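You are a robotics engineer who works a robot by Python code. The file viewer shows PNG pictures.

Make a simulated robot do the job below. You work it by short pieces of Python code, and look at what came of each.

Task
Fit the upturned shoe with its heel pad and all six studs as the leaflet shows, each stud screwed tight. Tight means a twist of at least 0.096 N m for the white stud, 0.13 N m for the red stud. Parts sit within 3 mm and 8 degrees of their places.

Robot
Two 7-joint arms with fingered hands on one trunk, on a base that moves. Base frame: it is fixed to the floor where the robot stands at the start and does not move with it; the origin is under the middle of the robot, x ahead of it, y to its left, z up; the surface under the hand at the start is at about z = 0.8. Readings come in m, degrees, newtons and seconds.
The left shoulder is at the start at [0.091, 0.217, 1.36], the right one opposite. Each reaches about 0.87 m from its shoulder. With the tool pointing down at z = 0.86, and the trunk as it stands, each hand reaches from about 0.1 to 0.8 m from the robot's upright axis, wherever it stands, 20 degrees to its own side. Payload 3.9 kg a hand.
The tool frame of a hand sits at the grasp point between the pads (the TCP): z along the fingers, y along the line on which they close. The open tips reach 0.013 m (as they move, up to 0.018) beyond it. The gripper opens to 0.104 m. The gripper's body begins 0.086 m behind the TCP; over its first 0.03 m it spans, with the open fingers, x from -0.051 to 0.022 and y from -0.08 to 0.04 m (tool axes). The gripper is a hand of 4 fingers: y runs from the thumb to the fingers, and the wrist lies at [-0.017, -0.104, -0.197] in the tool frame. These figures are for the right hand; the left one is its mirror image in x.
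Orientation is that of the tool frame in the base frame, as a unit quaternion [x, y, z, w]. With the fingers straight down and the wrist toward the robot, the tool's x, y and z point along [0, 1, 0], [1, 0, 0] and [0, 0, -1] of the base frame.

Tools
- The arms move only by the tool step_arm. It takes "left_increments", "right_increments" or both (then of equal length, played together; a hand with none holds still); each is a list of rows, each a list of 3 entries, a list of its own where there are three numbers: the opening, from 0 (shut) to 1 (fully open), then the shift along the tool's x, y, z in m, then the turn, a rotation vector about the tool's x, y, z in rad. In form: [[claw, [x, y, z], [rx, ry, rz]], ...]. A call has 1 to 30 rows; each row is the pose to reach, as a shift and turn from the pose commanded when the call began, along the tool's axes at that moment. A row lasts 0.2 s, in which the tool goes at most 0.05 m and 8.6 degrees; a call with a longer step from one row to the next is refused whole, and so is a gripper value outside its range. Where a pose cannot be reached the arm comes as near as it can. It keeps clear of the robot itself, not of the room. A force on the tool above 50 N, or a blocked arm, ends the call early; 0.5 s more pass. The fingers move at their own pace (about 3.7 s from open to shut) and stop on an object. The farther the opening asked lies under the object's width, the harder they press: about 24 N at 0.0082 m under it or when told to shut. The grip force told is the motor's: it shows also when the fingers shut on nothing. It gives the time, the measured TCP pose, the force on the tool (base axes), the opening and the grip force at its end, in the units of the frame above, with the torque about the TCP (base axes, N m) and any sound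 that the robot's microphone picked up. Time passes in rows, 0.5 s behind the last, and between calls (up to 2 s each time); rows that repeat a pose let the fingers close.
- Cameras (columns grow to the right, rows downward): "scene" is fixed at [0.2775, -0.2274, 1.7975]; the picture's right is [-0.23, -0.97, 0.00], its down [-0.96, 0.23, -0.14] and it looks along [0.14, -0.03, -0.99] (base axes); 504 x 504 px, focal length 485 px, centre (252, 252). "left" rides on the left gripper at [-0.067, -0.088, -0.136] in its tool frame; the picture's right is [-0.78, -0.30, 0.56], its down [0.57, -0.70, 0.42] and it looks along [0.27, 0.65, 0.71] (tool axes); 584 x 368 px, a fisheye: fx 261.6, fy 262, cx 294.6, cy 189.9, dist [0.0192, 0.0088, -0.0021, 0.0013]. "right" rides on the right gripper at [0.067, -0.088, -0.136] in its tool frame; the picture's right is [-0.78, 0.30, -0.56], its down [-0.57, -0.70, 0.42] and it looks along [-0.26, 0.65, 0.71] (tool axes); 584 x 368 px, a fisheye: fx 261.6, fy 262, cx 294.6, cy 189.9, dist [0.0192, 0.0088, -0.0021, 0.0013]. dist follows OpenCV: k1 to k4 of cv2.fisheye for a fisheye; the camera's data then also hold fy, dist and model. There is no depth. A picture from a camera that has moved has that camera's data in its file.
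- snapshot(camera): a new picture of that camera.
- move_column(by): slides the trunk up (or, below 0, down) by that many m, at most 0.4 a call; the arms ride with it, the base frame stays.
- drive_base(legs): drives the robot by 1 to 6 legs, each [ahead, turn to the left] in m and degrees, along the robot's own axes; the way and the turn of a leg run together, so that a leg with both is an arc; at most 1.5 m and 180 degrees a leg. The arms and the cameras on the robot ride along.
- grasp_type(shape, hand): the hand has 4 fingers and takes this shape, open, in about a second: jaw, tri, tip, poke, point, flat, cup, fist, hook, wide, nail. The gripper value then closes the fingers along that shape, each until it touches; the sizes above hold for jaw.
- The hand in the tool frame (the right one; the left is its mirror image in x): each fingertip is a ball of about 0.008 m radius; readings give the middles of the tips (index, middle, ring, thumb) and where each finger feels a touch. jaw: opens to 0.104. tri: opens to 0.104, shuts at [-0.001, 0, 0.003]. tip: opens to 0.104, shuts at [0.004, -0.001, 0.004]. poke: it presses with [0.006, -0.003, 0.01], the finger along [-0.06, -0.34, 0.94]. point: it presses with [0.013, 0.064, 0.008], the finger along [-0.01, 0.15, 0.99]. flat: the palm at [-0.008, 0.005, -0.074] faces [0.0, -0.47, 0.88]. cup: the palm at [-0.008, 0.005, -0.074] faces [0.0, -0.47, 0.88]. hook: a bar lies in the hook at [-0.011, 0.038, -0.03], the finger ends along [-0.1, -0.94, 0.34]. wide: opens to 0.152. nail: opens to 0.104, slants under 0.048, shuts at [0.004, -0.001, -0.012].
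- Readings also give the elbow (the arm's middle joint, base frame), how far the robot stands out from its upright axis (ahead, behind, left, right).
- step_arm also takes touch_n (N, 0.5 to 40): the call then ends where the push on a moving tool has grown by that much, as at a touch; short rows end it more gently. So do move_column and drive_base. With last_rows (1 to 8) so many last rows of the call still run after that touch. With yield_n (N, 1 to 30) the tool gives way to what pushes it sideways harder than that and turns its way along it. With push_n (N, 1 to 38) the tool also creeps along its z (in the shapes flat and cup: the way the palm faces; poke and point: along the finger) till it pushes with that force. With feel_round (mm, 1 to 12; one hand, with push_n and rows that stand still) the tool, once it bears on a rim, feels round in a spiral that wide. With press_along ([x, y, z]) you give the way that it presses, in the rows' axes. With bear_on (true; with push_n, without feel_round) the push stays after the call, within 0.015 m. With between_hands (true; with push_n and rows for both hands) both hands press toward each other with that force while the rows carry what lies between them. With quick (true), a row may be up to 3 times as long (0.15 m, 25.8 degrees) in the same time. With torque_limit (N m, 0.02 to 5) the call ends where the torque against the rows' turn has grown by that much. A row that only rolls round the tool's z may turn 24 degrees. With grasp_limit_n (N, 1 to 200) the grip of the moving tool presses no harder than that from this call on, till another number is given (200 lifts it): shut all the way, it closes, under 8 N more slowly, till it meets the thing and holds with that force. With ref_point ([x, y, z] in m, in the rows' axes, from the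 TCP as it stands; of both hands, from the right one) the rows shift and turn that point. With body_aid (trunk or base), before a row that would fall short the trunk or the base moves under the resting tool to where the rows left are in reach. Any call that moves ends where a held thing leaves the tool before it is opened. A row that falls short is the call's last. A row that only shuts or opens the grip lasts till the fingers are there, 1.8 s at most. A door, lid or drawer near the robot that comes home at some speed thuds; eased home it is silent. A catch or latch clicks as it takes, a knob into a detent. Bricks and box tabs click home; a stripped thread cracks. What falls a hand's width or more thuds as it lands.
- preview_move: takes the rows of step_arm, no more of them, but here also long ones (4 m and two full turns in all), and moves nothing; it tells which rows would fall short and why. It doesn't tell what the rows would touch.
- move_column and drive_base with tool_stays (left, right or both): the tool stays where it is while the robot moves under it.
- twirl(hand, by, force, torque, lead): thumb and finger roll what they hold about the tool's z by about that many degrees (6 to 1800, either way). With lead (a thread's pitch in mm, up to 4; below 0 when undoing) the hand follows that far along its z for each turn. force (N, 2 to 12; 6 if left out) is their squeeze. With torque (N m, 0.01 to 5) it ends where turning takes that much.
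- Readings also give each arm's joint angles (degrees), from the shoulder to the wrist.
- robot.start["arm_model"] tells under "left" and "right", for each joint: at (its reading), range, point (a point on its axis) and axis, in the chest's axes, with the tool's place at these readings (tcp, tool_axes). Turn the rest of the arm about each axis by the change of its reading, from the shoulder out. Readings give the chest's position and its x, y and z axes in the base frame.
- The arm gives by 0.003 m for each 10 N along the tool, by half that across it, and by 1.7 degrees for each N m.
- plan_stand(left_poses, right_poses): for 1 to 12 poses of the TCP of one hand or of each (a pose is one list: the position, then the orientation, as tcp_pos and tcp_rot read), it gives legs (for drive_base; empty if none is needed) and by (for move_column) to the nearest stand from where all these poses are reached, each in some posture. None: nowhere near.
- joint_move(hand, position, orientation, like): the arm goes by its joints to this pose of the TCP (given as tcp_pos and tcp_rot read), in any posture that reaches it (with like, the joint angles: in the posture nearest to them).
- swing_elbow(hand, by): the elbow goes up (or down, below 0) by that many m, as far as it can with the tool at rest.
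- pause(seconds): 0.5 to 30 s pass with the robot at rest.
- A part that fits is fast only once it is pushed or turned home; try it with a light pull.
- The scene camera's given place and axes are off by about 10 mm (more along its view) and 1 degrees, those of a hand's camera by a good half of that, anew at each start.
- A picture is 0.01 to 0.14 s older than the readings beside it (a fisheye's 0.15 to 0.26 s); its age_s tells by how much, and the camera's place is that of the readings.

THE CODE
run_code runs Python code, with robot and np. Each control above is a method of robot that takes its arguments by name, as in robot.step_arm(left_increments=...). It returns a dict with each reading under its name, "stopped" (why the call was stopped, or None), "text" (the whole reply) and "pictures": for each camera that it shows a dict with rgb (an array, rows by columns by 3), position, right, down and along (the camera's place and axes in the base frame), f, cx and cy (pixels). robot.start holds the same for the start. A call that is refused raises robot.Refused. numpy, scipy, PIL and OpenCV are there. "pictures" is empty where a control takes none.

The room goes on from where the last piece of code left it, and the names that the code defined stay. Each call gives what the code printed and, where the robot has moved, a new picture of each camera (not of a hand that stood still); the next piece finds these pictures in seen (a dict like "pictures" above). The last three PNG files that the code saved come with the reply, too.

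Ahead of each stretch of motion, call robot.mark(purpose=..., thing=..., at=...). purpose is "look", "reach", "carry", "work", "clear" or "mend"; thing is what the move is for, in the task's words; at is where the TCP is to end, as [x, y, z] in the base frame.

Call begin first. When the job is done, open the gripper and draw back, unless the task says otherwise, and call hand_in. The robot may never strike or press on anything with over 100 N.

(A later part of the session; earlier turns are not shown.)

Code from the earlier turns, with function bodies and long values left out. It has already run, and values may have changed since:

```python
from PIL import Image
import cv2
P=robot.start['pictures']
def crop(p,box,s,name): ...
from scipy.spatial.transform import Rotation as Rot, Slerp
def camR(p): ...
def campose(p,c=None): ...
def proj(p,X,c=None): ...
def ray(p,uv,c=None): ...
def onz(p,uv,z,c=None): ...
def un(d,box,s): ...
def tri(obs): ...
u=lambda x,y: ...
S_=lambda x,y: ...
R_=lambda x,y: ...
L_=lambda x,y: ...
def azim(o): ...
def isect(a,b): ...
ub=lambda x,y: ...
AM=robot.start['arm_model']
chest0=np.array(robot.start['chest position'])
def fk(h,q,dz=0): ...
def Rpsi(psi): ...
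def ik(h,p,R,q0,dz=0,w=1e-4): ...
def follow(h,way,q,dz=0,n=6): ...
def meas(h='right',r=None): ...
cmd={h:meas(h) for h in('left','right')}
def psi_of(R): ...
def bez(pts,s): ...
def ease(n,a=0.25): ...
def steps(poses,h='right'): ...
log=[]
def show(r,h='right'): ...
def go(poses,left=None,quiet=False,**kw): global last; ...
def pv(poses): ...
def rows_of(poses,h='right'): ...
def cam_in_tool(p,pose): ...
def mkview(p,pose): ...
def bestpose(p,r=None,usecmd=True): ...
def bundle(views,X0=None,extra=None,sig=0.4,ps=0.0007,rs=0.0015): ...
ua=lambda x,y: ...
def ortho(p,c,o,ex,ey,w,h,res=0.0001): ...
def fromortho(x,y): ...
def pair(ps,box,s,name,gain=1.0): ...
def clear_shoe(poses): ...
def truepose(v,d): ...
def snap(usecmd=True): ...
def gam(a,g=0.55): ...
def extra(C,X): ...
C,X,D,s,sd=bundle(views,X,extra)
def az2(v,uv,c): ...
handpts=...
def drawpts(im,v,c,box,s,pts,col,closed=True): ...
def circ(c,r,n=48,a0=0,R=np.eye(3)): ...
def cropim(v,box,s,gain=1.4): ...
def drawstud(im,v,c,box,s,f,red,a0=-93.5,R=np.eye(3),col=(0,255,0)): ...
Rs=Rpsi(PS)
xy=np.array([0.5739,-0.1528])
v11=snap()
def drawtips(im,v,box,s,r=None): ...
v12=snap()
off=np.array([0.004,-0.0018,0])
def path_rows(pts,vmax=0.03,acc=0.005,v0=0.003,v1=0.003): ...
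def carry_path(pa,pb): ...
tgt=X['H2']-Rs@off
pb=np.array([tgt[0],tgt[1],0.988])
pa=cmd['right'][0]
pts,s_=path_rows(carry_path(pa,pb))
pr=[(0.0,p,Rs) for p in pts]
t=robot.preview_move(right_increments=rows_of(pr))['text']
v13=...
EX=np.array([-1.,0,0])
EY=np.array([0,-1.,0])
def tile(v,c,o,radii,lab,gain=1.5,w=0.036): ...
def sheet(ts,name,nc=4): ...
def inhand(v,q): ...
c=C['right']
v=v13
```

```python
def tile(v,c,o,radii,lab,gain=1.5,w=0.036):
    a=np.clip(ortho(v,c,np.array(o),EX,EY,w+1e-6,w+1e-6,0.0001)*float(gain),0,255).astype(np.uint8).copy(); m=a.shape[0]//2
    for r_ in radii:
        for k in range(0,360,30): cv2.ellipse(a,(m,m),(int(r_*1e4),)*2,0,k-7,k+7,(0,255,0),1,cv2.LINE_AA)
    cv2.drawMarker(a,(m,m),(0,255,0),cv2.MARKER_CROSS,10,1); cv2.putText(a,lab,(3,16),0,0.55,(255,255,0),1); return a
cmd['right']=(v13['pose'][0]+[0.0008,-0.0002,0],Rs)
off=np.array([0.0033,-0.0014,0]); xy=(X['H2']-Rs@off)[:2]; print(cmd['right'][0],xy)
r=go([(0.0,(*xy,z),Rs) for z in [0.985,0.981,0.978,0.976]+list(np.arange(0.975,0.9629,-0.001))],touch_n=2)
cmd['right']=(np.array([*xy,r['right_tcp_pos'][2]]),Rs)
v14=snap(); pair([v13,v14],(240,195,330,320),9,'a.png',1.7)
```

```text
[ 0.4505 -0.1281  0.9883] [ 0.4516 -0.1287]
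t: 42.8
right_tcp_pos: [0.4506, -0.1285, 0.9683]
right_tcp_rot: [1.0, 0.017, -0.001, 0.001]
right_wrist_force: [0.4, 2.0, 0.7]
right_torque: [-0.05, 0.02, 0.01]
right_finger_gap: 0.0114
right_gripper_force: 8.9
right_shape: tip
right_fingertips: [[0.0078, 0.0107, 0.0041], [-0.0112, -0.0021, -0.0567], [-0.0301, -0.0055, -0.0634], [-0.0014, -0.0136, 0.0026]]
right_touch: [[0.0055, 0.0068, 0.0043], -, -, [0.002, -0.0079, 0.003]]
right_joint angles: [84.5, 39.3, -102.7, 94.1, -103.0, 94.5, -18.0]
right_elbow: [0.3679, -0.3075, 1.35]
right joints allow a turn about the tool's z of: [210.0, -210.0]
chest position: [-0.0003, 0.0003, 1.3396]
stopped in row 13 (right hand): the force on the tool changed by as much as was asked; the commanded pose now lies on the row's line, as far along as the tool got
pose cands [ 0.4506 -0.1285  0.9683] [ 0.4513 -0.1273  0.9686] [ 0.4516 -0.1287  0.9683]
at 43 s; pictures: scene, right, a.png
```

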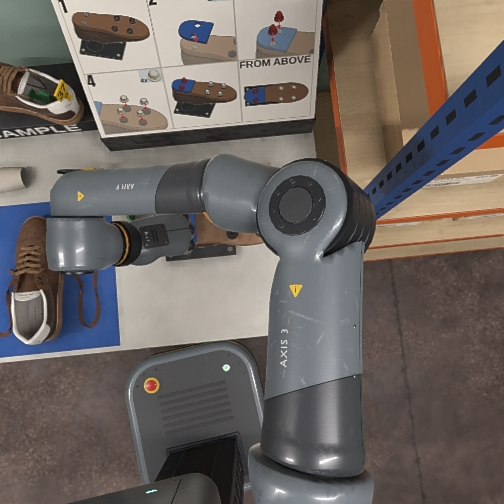

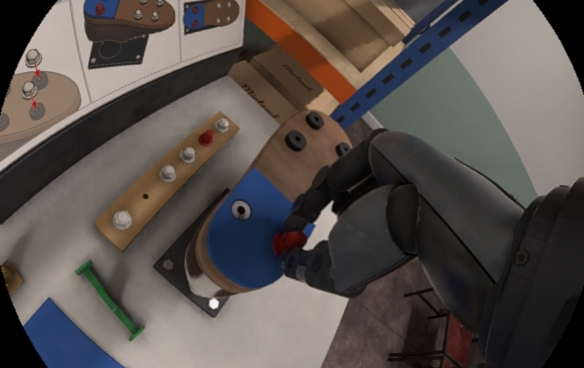

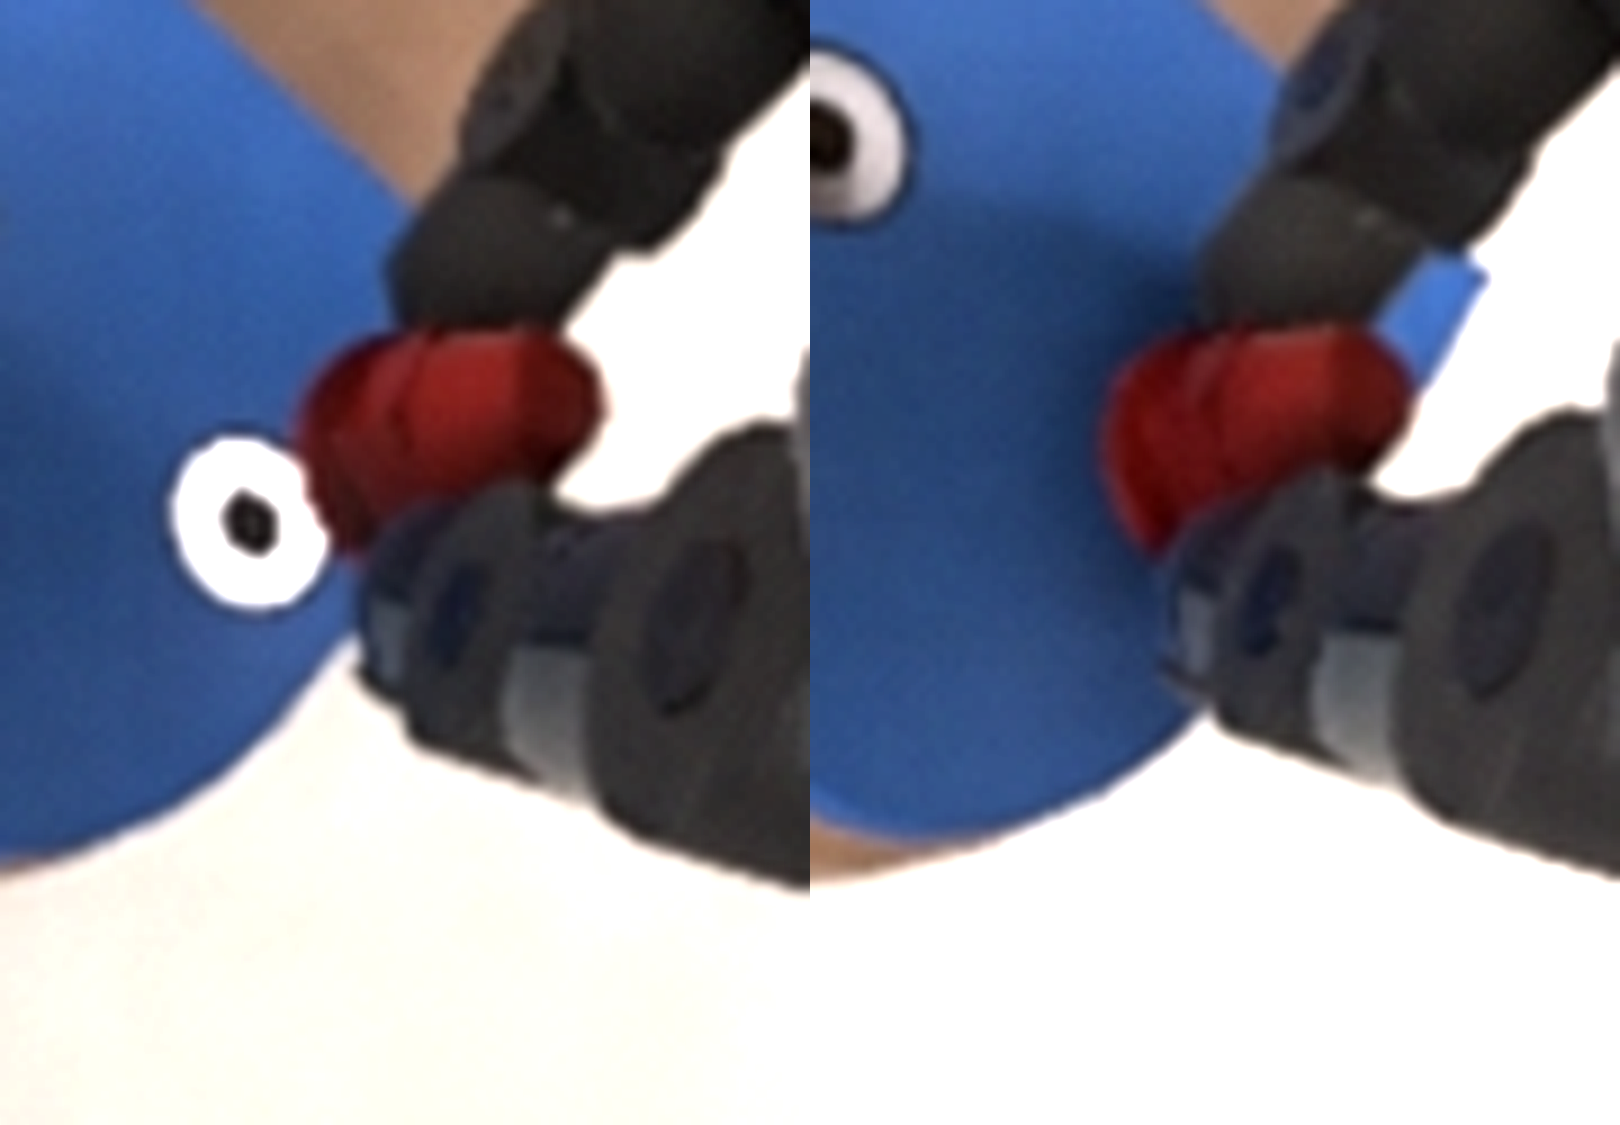

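```python
v=v14
sheet([tile(v,c,X['H1'],[.0028,.007],'H1',1.5),tile(v,c,X['F1'],[.0028,.0105],'F1',2),tile(v,c,X['F3'],[.0028,.0105],'F3',2),tile(v,c,X['S2f']-[0,0,.002],[.003],'S2h'),
 tile(v,c,np.r_[X['H2'][:2],v['pose'][0][2]-.012],[.0105],'flange',2),tile(v,c,np.r_[X['H2'][:2],v['pose'][0][2]+.0082],[.004],'top',2)],'a.png')
```

```text
at 43 s; pictures: a.png
```

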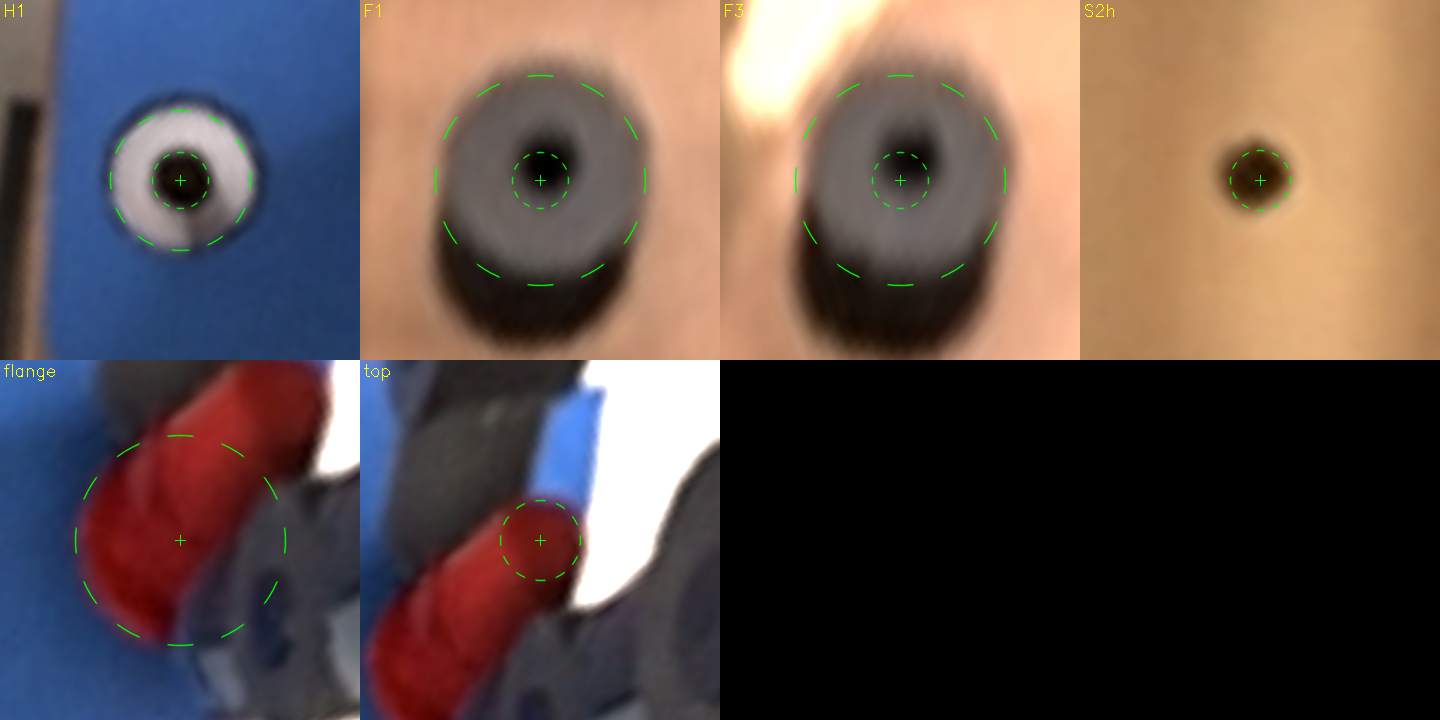

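```python
robot.mark(purpose='work',thing='red stud',at=[float(xy[0]),float(xy[1]),0.9645])
pa=cmd['right'][0]
r=go([(0.0,pa,Rs)]*3,push_n=3)
cmd['right']=(np.array([*xy,r['right_tcp_pos'][2]-0.0008]),Rs)
v15=snap(); pair([v14,v15],(220,185,320,290),8,'a.png',1.7)
```

```text
t: 43.5
right_tcp_pos: [0.4506, -0.1286, 0.9679]
right_tcp_rot: [1.0, 0.017, 0.0, 0.001]
right_wrist_force: [-0.2, 3.0, 2.3]
right_mean force: [0.79, 2.41, 1.66]
right_torque: [-0.01, -0.02, 0.03]
right_finger_gap: 0.0115
right_gripper_force: 8.9
right_shape: tip
right_fingertips: [[0.0078, 0.0107, 0.0041], [-0.0112, -0.0021, -0.0567], [-0.0301, -0.0055, -0.0634], [-0.0014, -0.0136, 0.0026]]
right_touch: [[0.0063, 0.0061, 0.0041], -, -, [0.0017, -0.0076, 0.0029]]
right_joint angles: [84.4, 39.2, -102.7, 94.0, -103.1, 94.5, -18.0]
right_elbow: [0.3679, -0.3075, 1.35]
right joints allow a turn about the tool's z of: [210.0, -210.0]
chest position: [0.0008, 0.0015, 1.3396]
pose cands [ 0.4506 -0.1286  0.9679] [ 0.4513 -0.1274  0.9682] [ 0.4516 -0.1287  0.9671]
at 44 s; pictures: scene, a.png
```

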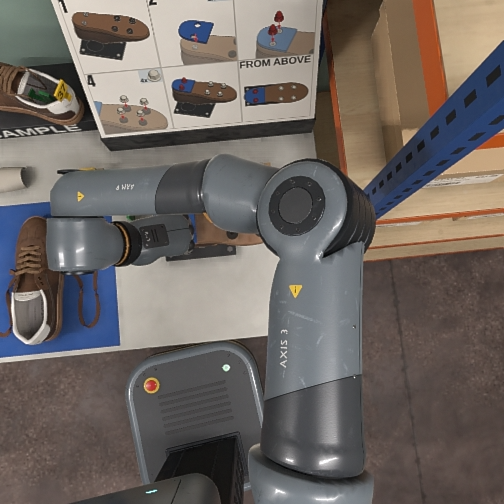

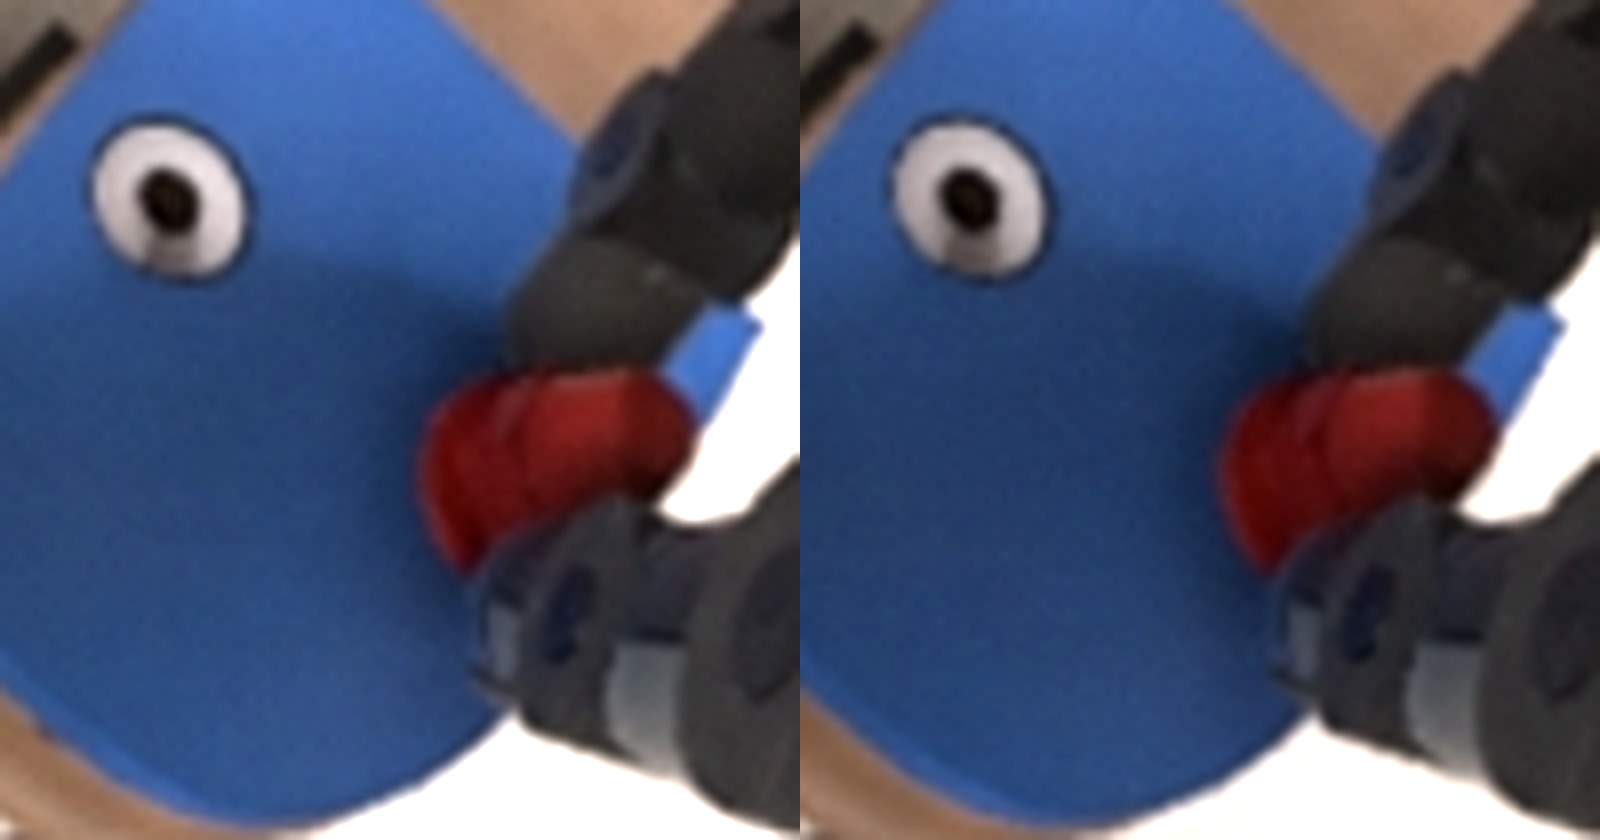

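```python
r=robot.twirl(hand='right',by=360,lead=1.0); last=r; log.append(r); show(r)
cmd['right']=(cmd['right'][0]-[0,0,0.001],Rs)
v16=snap(); pair([v15,v16],(220,185,320,290),8,'a.png',1.7)
```

```text
t: 67.1
right_tcp_pos: [0.4501, -0.1302, 0.9678]
right_tcp_rot: [-0.013, 1.0, 0.003, 0.0]
right_wrist_force: [0.4, 0.1, 0.2]
right_mean force: [-1.93, -0.23, -0.78]
right_torque: [-0.03, 0.0, -0.01]
right_finger_gap: 0.0183
right_gripper_force: 0.0
right_shape: tip
right_fingertips: [[0.0082, 0.0171, 0.0036], [-0.0114, -0.0034, -0.0462], [-0.0301, -0.0072, -0.0543], [-0.0003, -0.0197, 0.0023]]
right_joint angles: [46.3, 68.4, -72.3, 97.3, -65.0, 46.6, 105.4]
right_elbow: [0.239, -0.4576, 1.2804]
chest position: [-0.0001, -0.0008, 1.3402]
fingers rolled: 360.0
strokes: 4
pose cands [ 0.4501 -0.1302  0.9678] [ 0.4483 -0.1311  0.9675] [ 0.4516 -0.1287  0.9661]
at 67 s; pictures: scene, right, a.png
```

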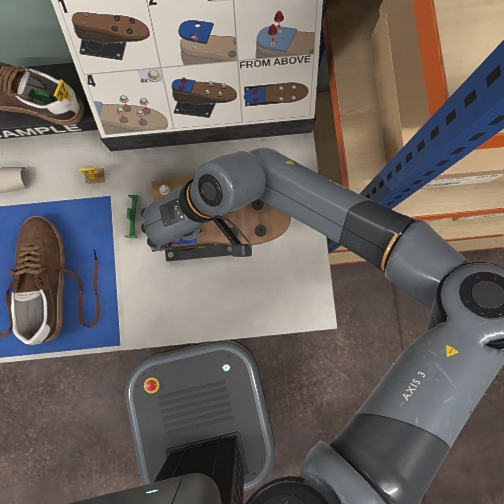

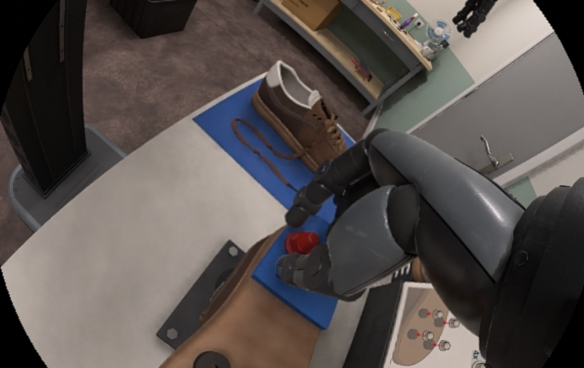

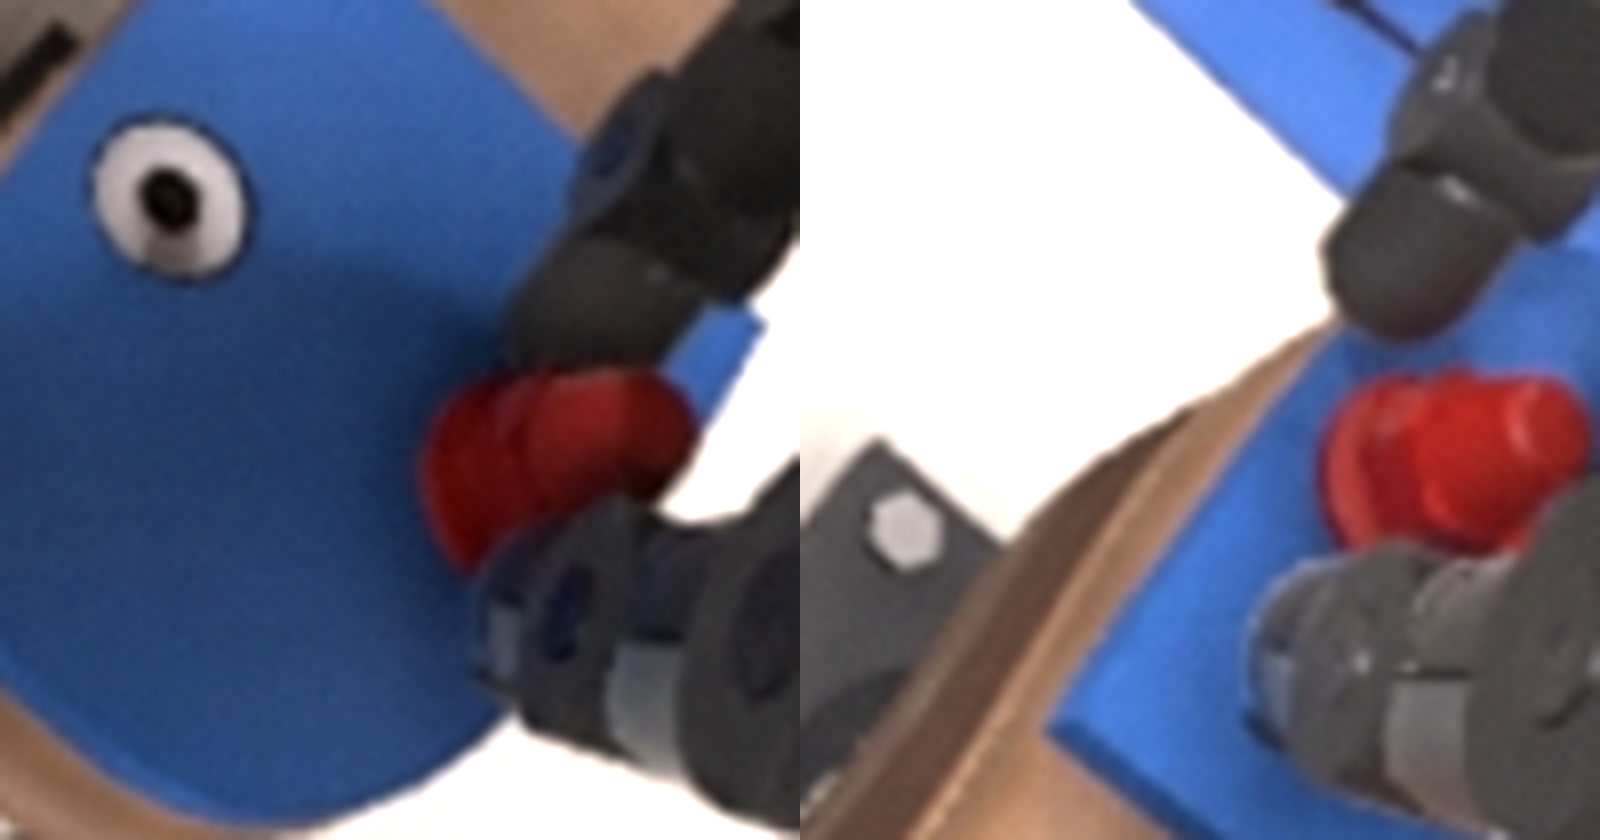

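```python
v16=snap(False); v=v16; print(psi_of(v['pose'][1]), v['pose'][1][:,2])
hx=(X['H1']-X['H2']); hx[2]=0; hx/=np.linalg.norm(hx); hy=np.array([hx[1],-hx[0],0]); Hm=(X['H1']+X['H2'])/2
sheet([tile(v,c,X['F2'],[.0028,.0105],'F2',2),tile(v,c,X['B1'],[.006],'B1',1),tile(v,c,Hm+0.0367*hy-0.0343*hx,[.001],'cornerN',1.5),tile(v,c,Hm+0.0367*hy+0.0343*hx,[.001],'cornerF',1.5),
 tile(v,c,X['H2']+[0,0,.004],[.0105],'flange',1.6),tile(v,c,X['H2']+[0,0,.0242],[.004],'top',1.6),tile(v15,c,Hm+0.0367*hy-0.0343*hx,[.001],'cornerN15',1.5),tile(v15,c,Hm+0.0367*hy+0.0343*hx,[.001],'cornerF15',1.5)],'a.png')
crop(seen['scene'],(120,100,504,360),3.5,'b.png')
```

```text
pose cands [ 0.4501 -0.1302  0.9678] [ 0.4483 -0.1311  0.9675]
91.47645840916873 [-0.0003  0.0055 -1.    ]
at 67 s; pictures: a.png, b.png
```

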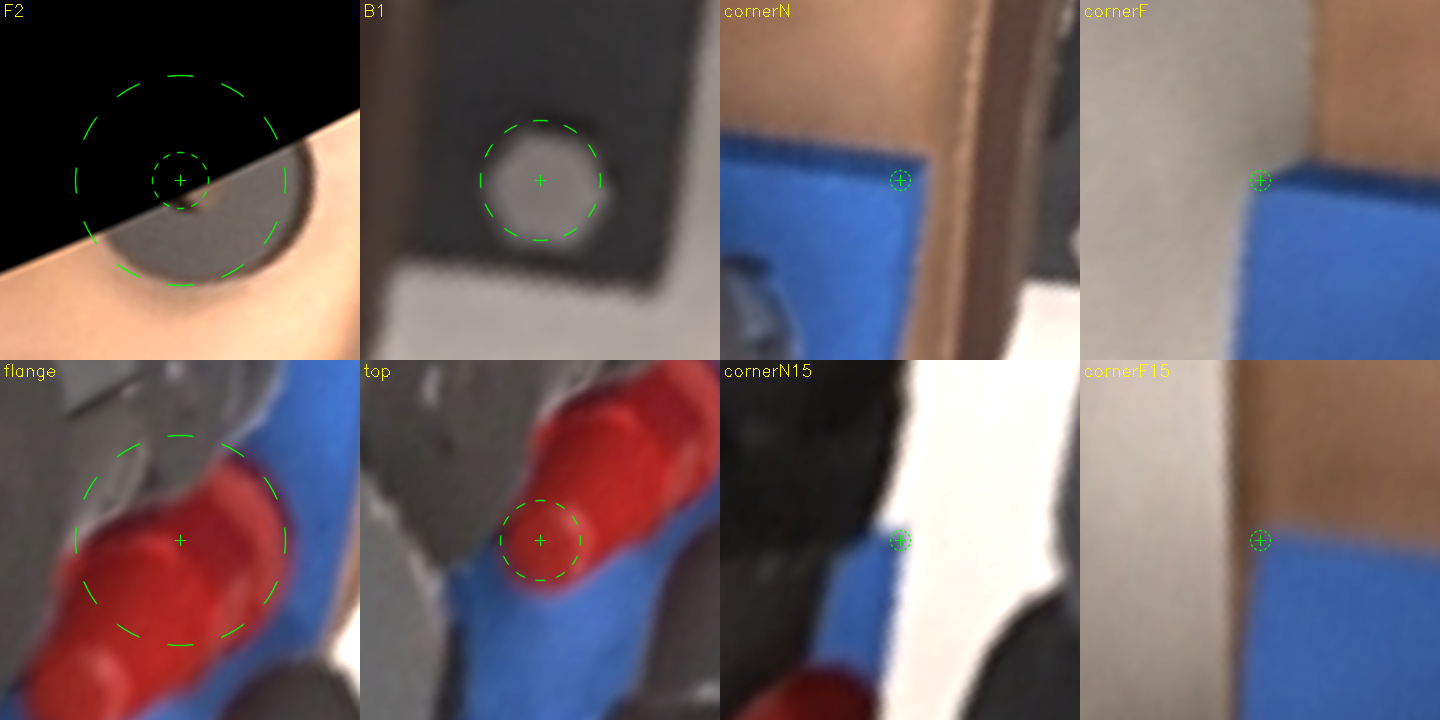

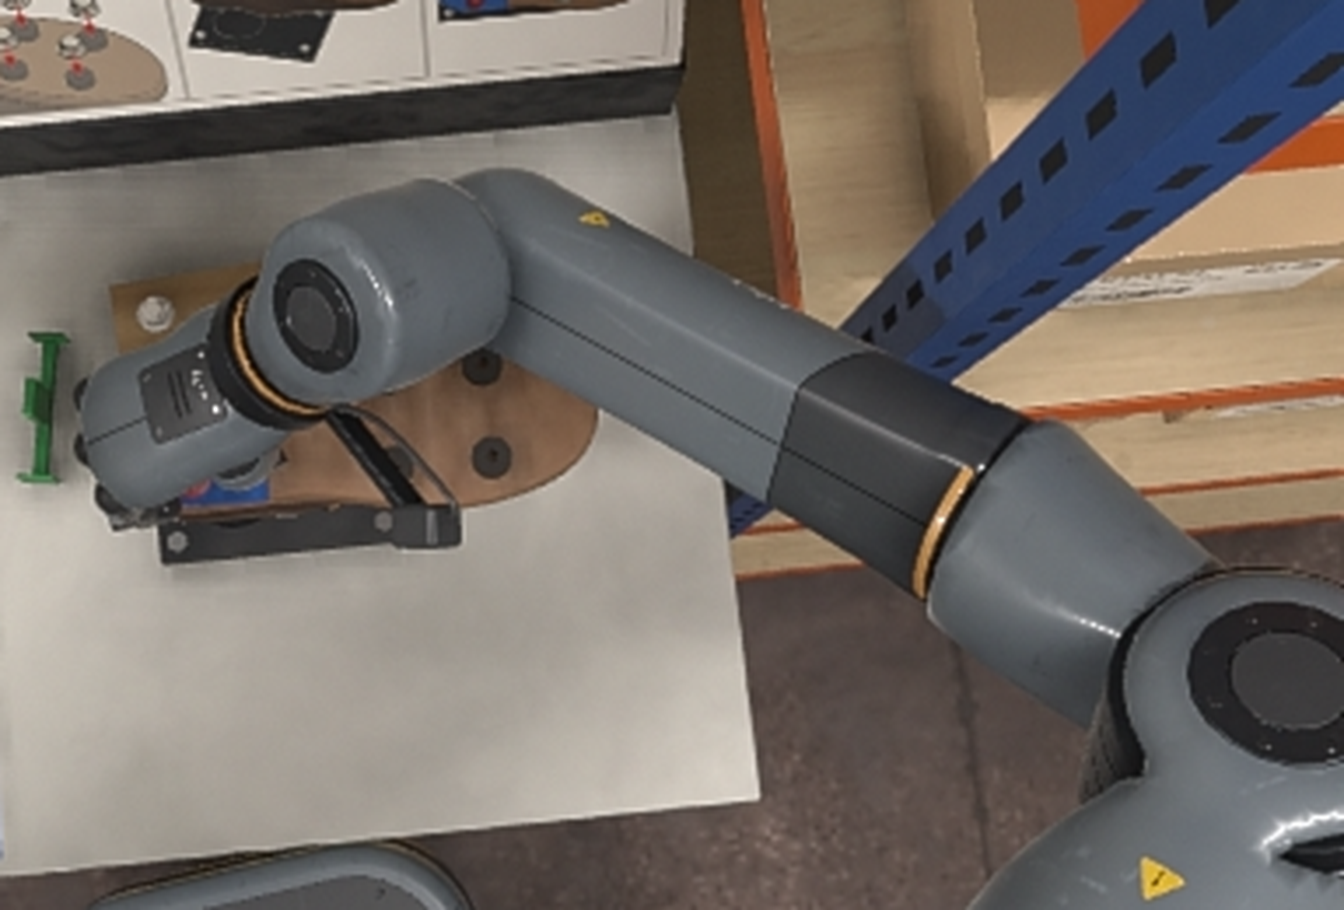

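```python
def fk2(q):
    m=AM['right']; R=np.eye(3); t=np.zeros(3); pts=[]; axs=[]
    for i in range(7):
        a=np.array(m['axis'][i]); a/=np.linalg.norm(a); p=np.array(m['point'][i]); pts.append(R@p+t+chest0); axs.append(R@a)
        Ri=Rot.from_rotvec(a*np.radians(q[i]-m['at'][i])).as_matrix(); t=t+R@(p-Ri@p); R=R@Ri
    return np.array(pts),np.array(axs)
qn=np.array(last['right_joint angles']); pts,axs=fk2(qn); print(pts[3:],axs[5])
im=seen['scene']['rgb'].copy()
post=(np.array([[.400,-.437],[.440,-.442],[.435,-.482],[.388,-.472]])*1000).astype(np.float32)
def spheres(q,sg):
    pts,axs=fk2(q); e_,f_,w_=pts[3],pts[4],pts[5]; w2=w_+sg*0.055*axs[5]
    return [(e_,.05),((e_+f_)/2,.045),(f_,.035)]+[(f_+(w2-f_)*s,.03) for s in(.25,.5,.75,1)]+[(w_,.045)]
sg=1 if axs[5]@np.array([1,-1,0])>0 else -1
for p_,r_ in spheres(qn,sg):
    uv=proj(P['scene'],p_,C['scene'])[0]; cv2.circle(im,(int(uv[0]),int(uv[1])),int(485*r_/np.linalg.norm(p_-P['scene']['position'])),(0,255,0),1)
crop(im,(0,0,504,504),2,'a.png')
def postgap(q): return min(-cv2.pointPolygonTest(post,(float(p_[0]*1000),float(p_[1]*1000)),True)/1000-r_ for p_,r_ in spheres(q,sg))
print('now',postgap(qn))
q272=np.array([84.4,39.2,-102.7,94.0,-103.1,94.5,-18.0])
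for k in ['H2','H1','F1','F2','F3','F4']:
    q=q272
    for s in np.linspace(0,1,5): q,_=ik('right',X['H2']*(1-s)+X[k]*s+[0,0,.015],Rpsi(272),q)
    out=[]
    for a in list(range(272,151,-15))+list(range(152,393,15))+list(range(392,151,-15)):
        q,e_=ik('right',X[k]+[0,0,.015],Rpsi(a),q)
        if (a-2)%30==0: out.append('%d:%d%s'%(a,postgap(q)*1000,'!' if e_>0.001 else ''))
    print(k,' '.join(out))
```

```text
[[ 0.2381 -0.4588  1.2807]
 [ 0.3289 -0.4183  1.2267]
 [ 0.4696 -0.2348  1.1632]
 [ 0.4686 -0.2014  1.1194]] [-0.2874  0.7584  0.5851]
now 0.03285963138640459
H2 272:97 242:98 212:87 182:63 152:39 152:39 182:63 212:89 242:106 272:112 302:104 332:86 362:62 392:53 392:51 362:43 332:47 302:66 272:83 242:90 212:82 182:61 152:38
H1 272:101 242:108 212:102 182:81 152:52 152:52 182:81 212:106 242:118 272:117 302:103 332:80 362:57 392:53 392:51 362:43 332:49 302:70 272:90 242:102 212:99 182:79 152:51
F1 272:43 242:47 212:46 182:29 152:8 152:8 182:29 212:48 242:52 272:49 302:43 332:45 362:46 392:33 392:32 362:47 332:46 302:40 272:39 242:43 212:44 182:26 152:5
F2 272:41 242:41 212:38 182:19 152:-2 152:-2 182:19 212:39 242:43 272:44 302:43 332:54 362:66 392:57 392:55 362:73 332:62 302:45 272:40 242:39 212:33 182:18 152:-2
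F3 272:32 242:30 212:21 182:8 152:-21 152:-21 182:9 212:23 242:33 272:35 302:38 332:46 362:48 392:24 392:24 362:48 332:48 302:40 272:29 242:26 212:19 182:8 152:-22
F4 272:37 242:29 212:19 182:0 152:-10 152:-11 182:0 212:19 242:30 272:38 302:48 332:66 362:77 392:41 392:40 362:76 332:74 302:53 272:37 242:27 212:19 182:-2 152:-13
at 67 s; pictures: a.png
```

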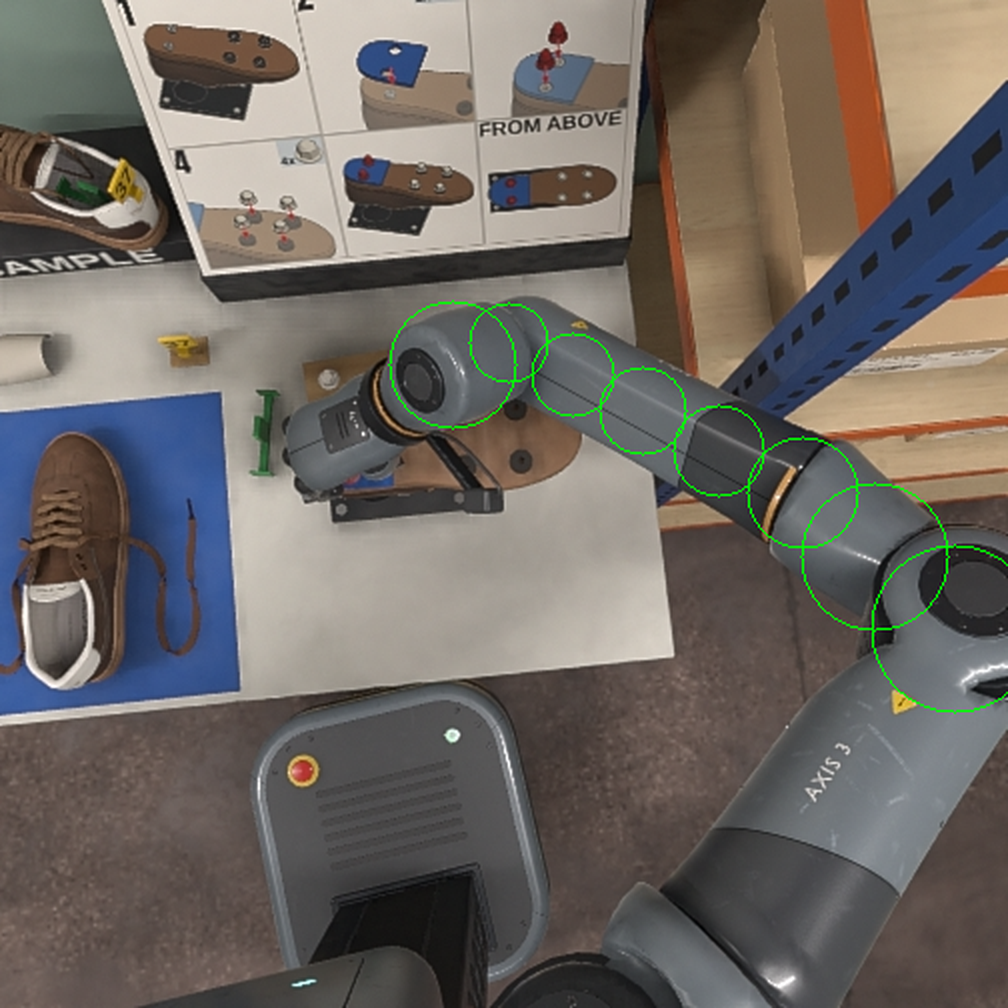

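```python
def ramp(total,vmax=22,acc=8,v0=8,v1=8):
    for n in range(1,60):
        k=np.arange(n); v=np.minimum(np.minimum(v0+acc*k,v1+acc*(n-1-k)),vmax)
        if v.sum()>=abs(total): break
    return np.cumsum(v)/v.sum()
st={'psi':92.0}
def axis_now(): return cmd['right'][0]+cmd['right'][1]@off
def spin(rows,quiet=False,**kw):
    """rows: (grip, world shift of the pinch centre, change of heading in deg)"""
    global last
    p0,Rc=cmd['right']; a0=axis_now()
    rr=[[float(g),[float(x) for x in Rc.T@np.array(d,float)],[0.,0.,float(-np.radians(a))]] for g,d,a in rows]
    r=robot.step_arm(right_increments=rr,ref_point=[float(x) for x in off],**kw); last=r; log.append(r)
    g,d,a=rows[-1]
    if r['stopped']:
        pm=psi_of(meas()[1]); lo,hi=sorted([st['psi'],st['psi']+a]); pm+=360*np.round(((lo+hi)/2-pm)/360)
        a=pm-st['psi']; i=int(np.argmin([abs(x[2]-a) for x in rows])); d=rows[i][1]
    st['psi']+=a; Rn=Rpsi(st['psi']); cmd['right']=(a0+np.array(d)-Rn@off,Rn)
    brief(r) if quiet else show(r)
    return r
def brief(r):
    p,R=meas('right',r)
    ex_=[l for l in r['text'].split('\n') if not l.startswith(('left','right_','right joints','chest','stands out','robot x','trunk travel','t:'))]
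    print('t',r['t'],'axis',p+R@off,'psi %.1f'%(psi_of(R)%360),'F',r['right_wrist_force'],'T',r['right_torque'],'gap',r['right_finger_gap'],'grip',r['right_gripper_force'],'post %d'%(1000*postgap(np.array(r['right_joint angles']))),'tips',r['right_fingertips'][0],r['right_fingertips'][3],'touch',r.get('right_touch'),ex_)
cmd['right']=(np.array([0.4512,-0.1305,0.9665]),Rpsi(92))
d=np.r_[X['H2'][:2],0.9675]-axis_now(); print(d)
rows=[(0.26,d*0.5,0),(0.26,d,6)]+[(0.26,d,6+264*s) for s in ramp(264,v0=14)]
r=spin(rows); brief(r); v17=snap(False)
def studsheet(v,k,ztop,name='a.png',more=(),red=True):
    ts=[tile(v,c,np.r_[X[k][:2],ztop],[.004 if red else .0045],'top',1.6),tile(v,c,np.r_[X[k][:2],ztop-(.0202 if red else .0138)],[.0105],'flange',1.6)]
    for m in more:
        if m=='cN': ts.append(tile(v,c,Hm+0.0378*hy-0.035*hx,[.001],m))
        elif m=='cF': ts.append(tile(v,c,Hm+0.0378*hy+0.035*hx,[.001],m))
        else: ts.append(tile(v,c,X[m],[.0028,.007 if m[0]=='H' else .0105],m,1.8))
    sheet(ts,name)
studsheet(v17,'H2',0.9764,more=['H1','F2','F1','F4','cN','cF'])
```

```text
[0.0069 0.0048 0.001 ]
t: 70.7
right_tcp_pos: [0.4548, -0.131, 0.9665]
right_tcp_rot: [0.695, 0.719, -0.003, -0.002]
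right_wrist_force: [0.3, 0.7, 0.8]
right_torque: [-0.01, -0.04, -0.01]
right_finger_gap: 0.0249
right_gripper_force: 0.1
right_shape: tip
right_fingertips: [[0.0086, 0.0204, 0.003], [-0.0114, -0.0034, -0.0462], [-0.0301, -0.0072, -0.0543], [-0.0008, -0.0218, 0.0029]]
right_joint angles: [94.3, 60.3, -116.8, 122.8, -144.3, 53.0, -72.8]
right_elbow: [0.3206, -0.3878, 1.4141]
right joints allow a turn about the tool's z of: [300.0, -120.0]
chest position: [-0.0001, -0.0005, 1.3373]
t 70.7 axis [ 0.4533 -0.1277  0.9665] psi 1.9 F [0.3, 0.7, 0.8] T [-0.01, -0.04, -0.01] gap 0.0249 grip 0.1 post 45 tips [0.0086, 0.0204, 0.003] [-0.0008, -0.0218, 0.0029] touch None []
pose cands [ 0.4548 -0.131   0.9665] [ 0.4536 -0.1314  0.9671]
at 71 s; pictures: scene, right, a.png
```

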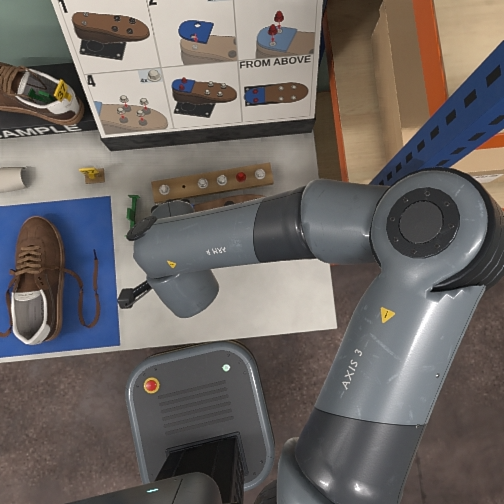

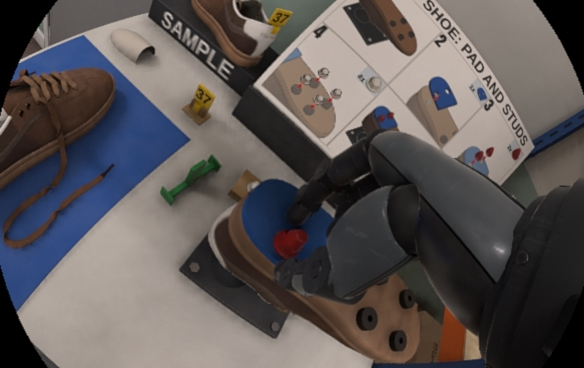

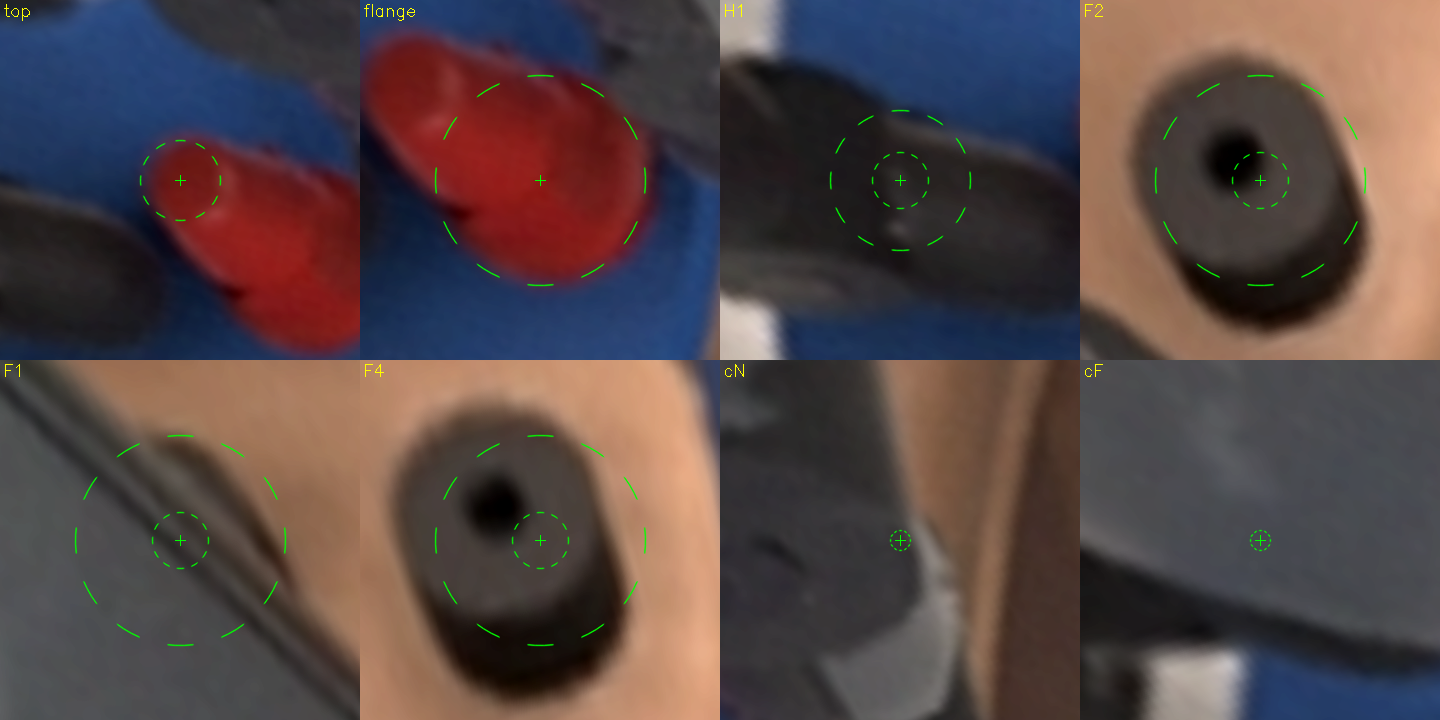

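```python
v17b=snap(False); print(np.abs(v17b['rgb'].astype(float)-v17['rgb']).mean(), psi_of(v17b['pose'][1]), v17b['pose'][1][:,2])
v=v17b
sheet([tile(v,c,X['F2'],[.0028,.0105],'F2',2),tile(v,c,X['F4'],[.0028,.0105],'F4',2),tile(v,c,X['F3'],[.0028,.0105],'F3',2),tile(v,c,X['B1'],[.006],'B1',2),tile(v,c,X['B2'],[.006],'B2',2),tile(v,c,X['M2'],[.002],'M2',1.5),tile(v,c,X['LT'],[.002],'LT',1.5),tile(v,c,X['T1'],[.002],'T1',1.5),
 tile(v16,c,X['M1'],[.002],'M1 16',1.2),tile(v16,c,X['C1'],[.002],'C1 16',1.2),tile(v,c,X['C1'],[.002],'C1',1.2),tile(v,c,X['T4'],[.002],'T4',1.5)],'a.png')
```

```text
pose cands [ 0.4548 -0.131   0.9665] [ 0.4536 -0.1314  0.9671]
10.417105606015486 1.8998653504444487 [-0.0062 -0.0009 -1.    ]
at 71 s; pictures: a.png
```

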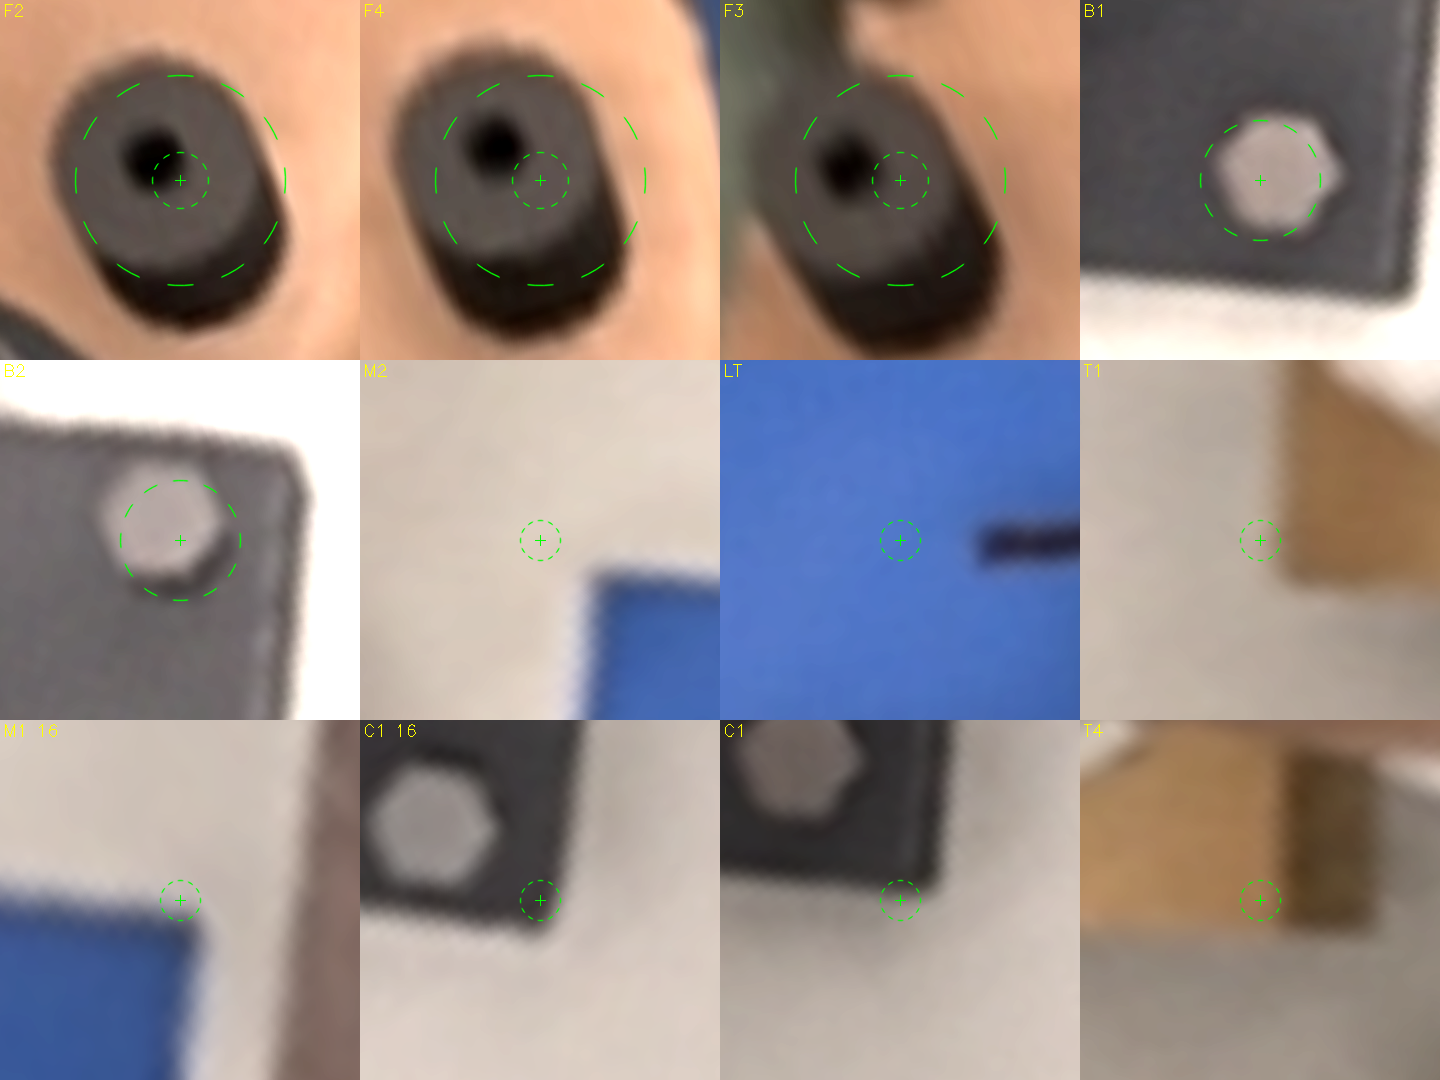

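```python
def turn(ang,lead=0.001,d0=(0,0,0),tl=0.1,gl=7,**kw):
    d0=np.array(d0,float)
    rows=[(0.0,d0,0)]+[(0.0,d0+[0,0,-lead*ang/360*s],-ang*s) for s in ramp(ang,vmax=20,v0=7,v1=7,acc=7)]
    return spin(rows,quiet=True,torque_limit=tl,grasp_limit_n=gl,**kw)
def back(to,d=(0,0,0),g=0.22):
    a=to-st['psi']; d=np.array(d,float)
    return spin([(g,(0,0,0),0)]+[(g,d*s,a*s) for s in ramp(a,vmax=23,v0=10,v1=8)],quiet=True)
try:
    r=turn(180,d0=(0.0005,0,-0.0003))
    v18=snap(False); pair([v17b,v18],(240,185,340,300),8,'a.png',1.5)
except robot.Refused as ex_: print(ex_)
```

```text
t 74.1 axis [ 0.4541 -0.1271  0.9667] psi 181.5 F [2.8, 1.3, -0.4] T [0.01, 0.0, 0.04] gap 0.012 grip 6.9 post 62 tips [0.0082, 0.0104, 0.0041] [-0.0013, -0.014, 0.002] touch [[0.0063, 0.006, 0.0038], None, None, [-0.0002, -0.0076, 0.0029]] []
pose cands [ 0.4526 -0.1238  0.9667] [ 0.4531 -0.1228  0.9662]
at 74 s; pictures: scene, right, a.png
```

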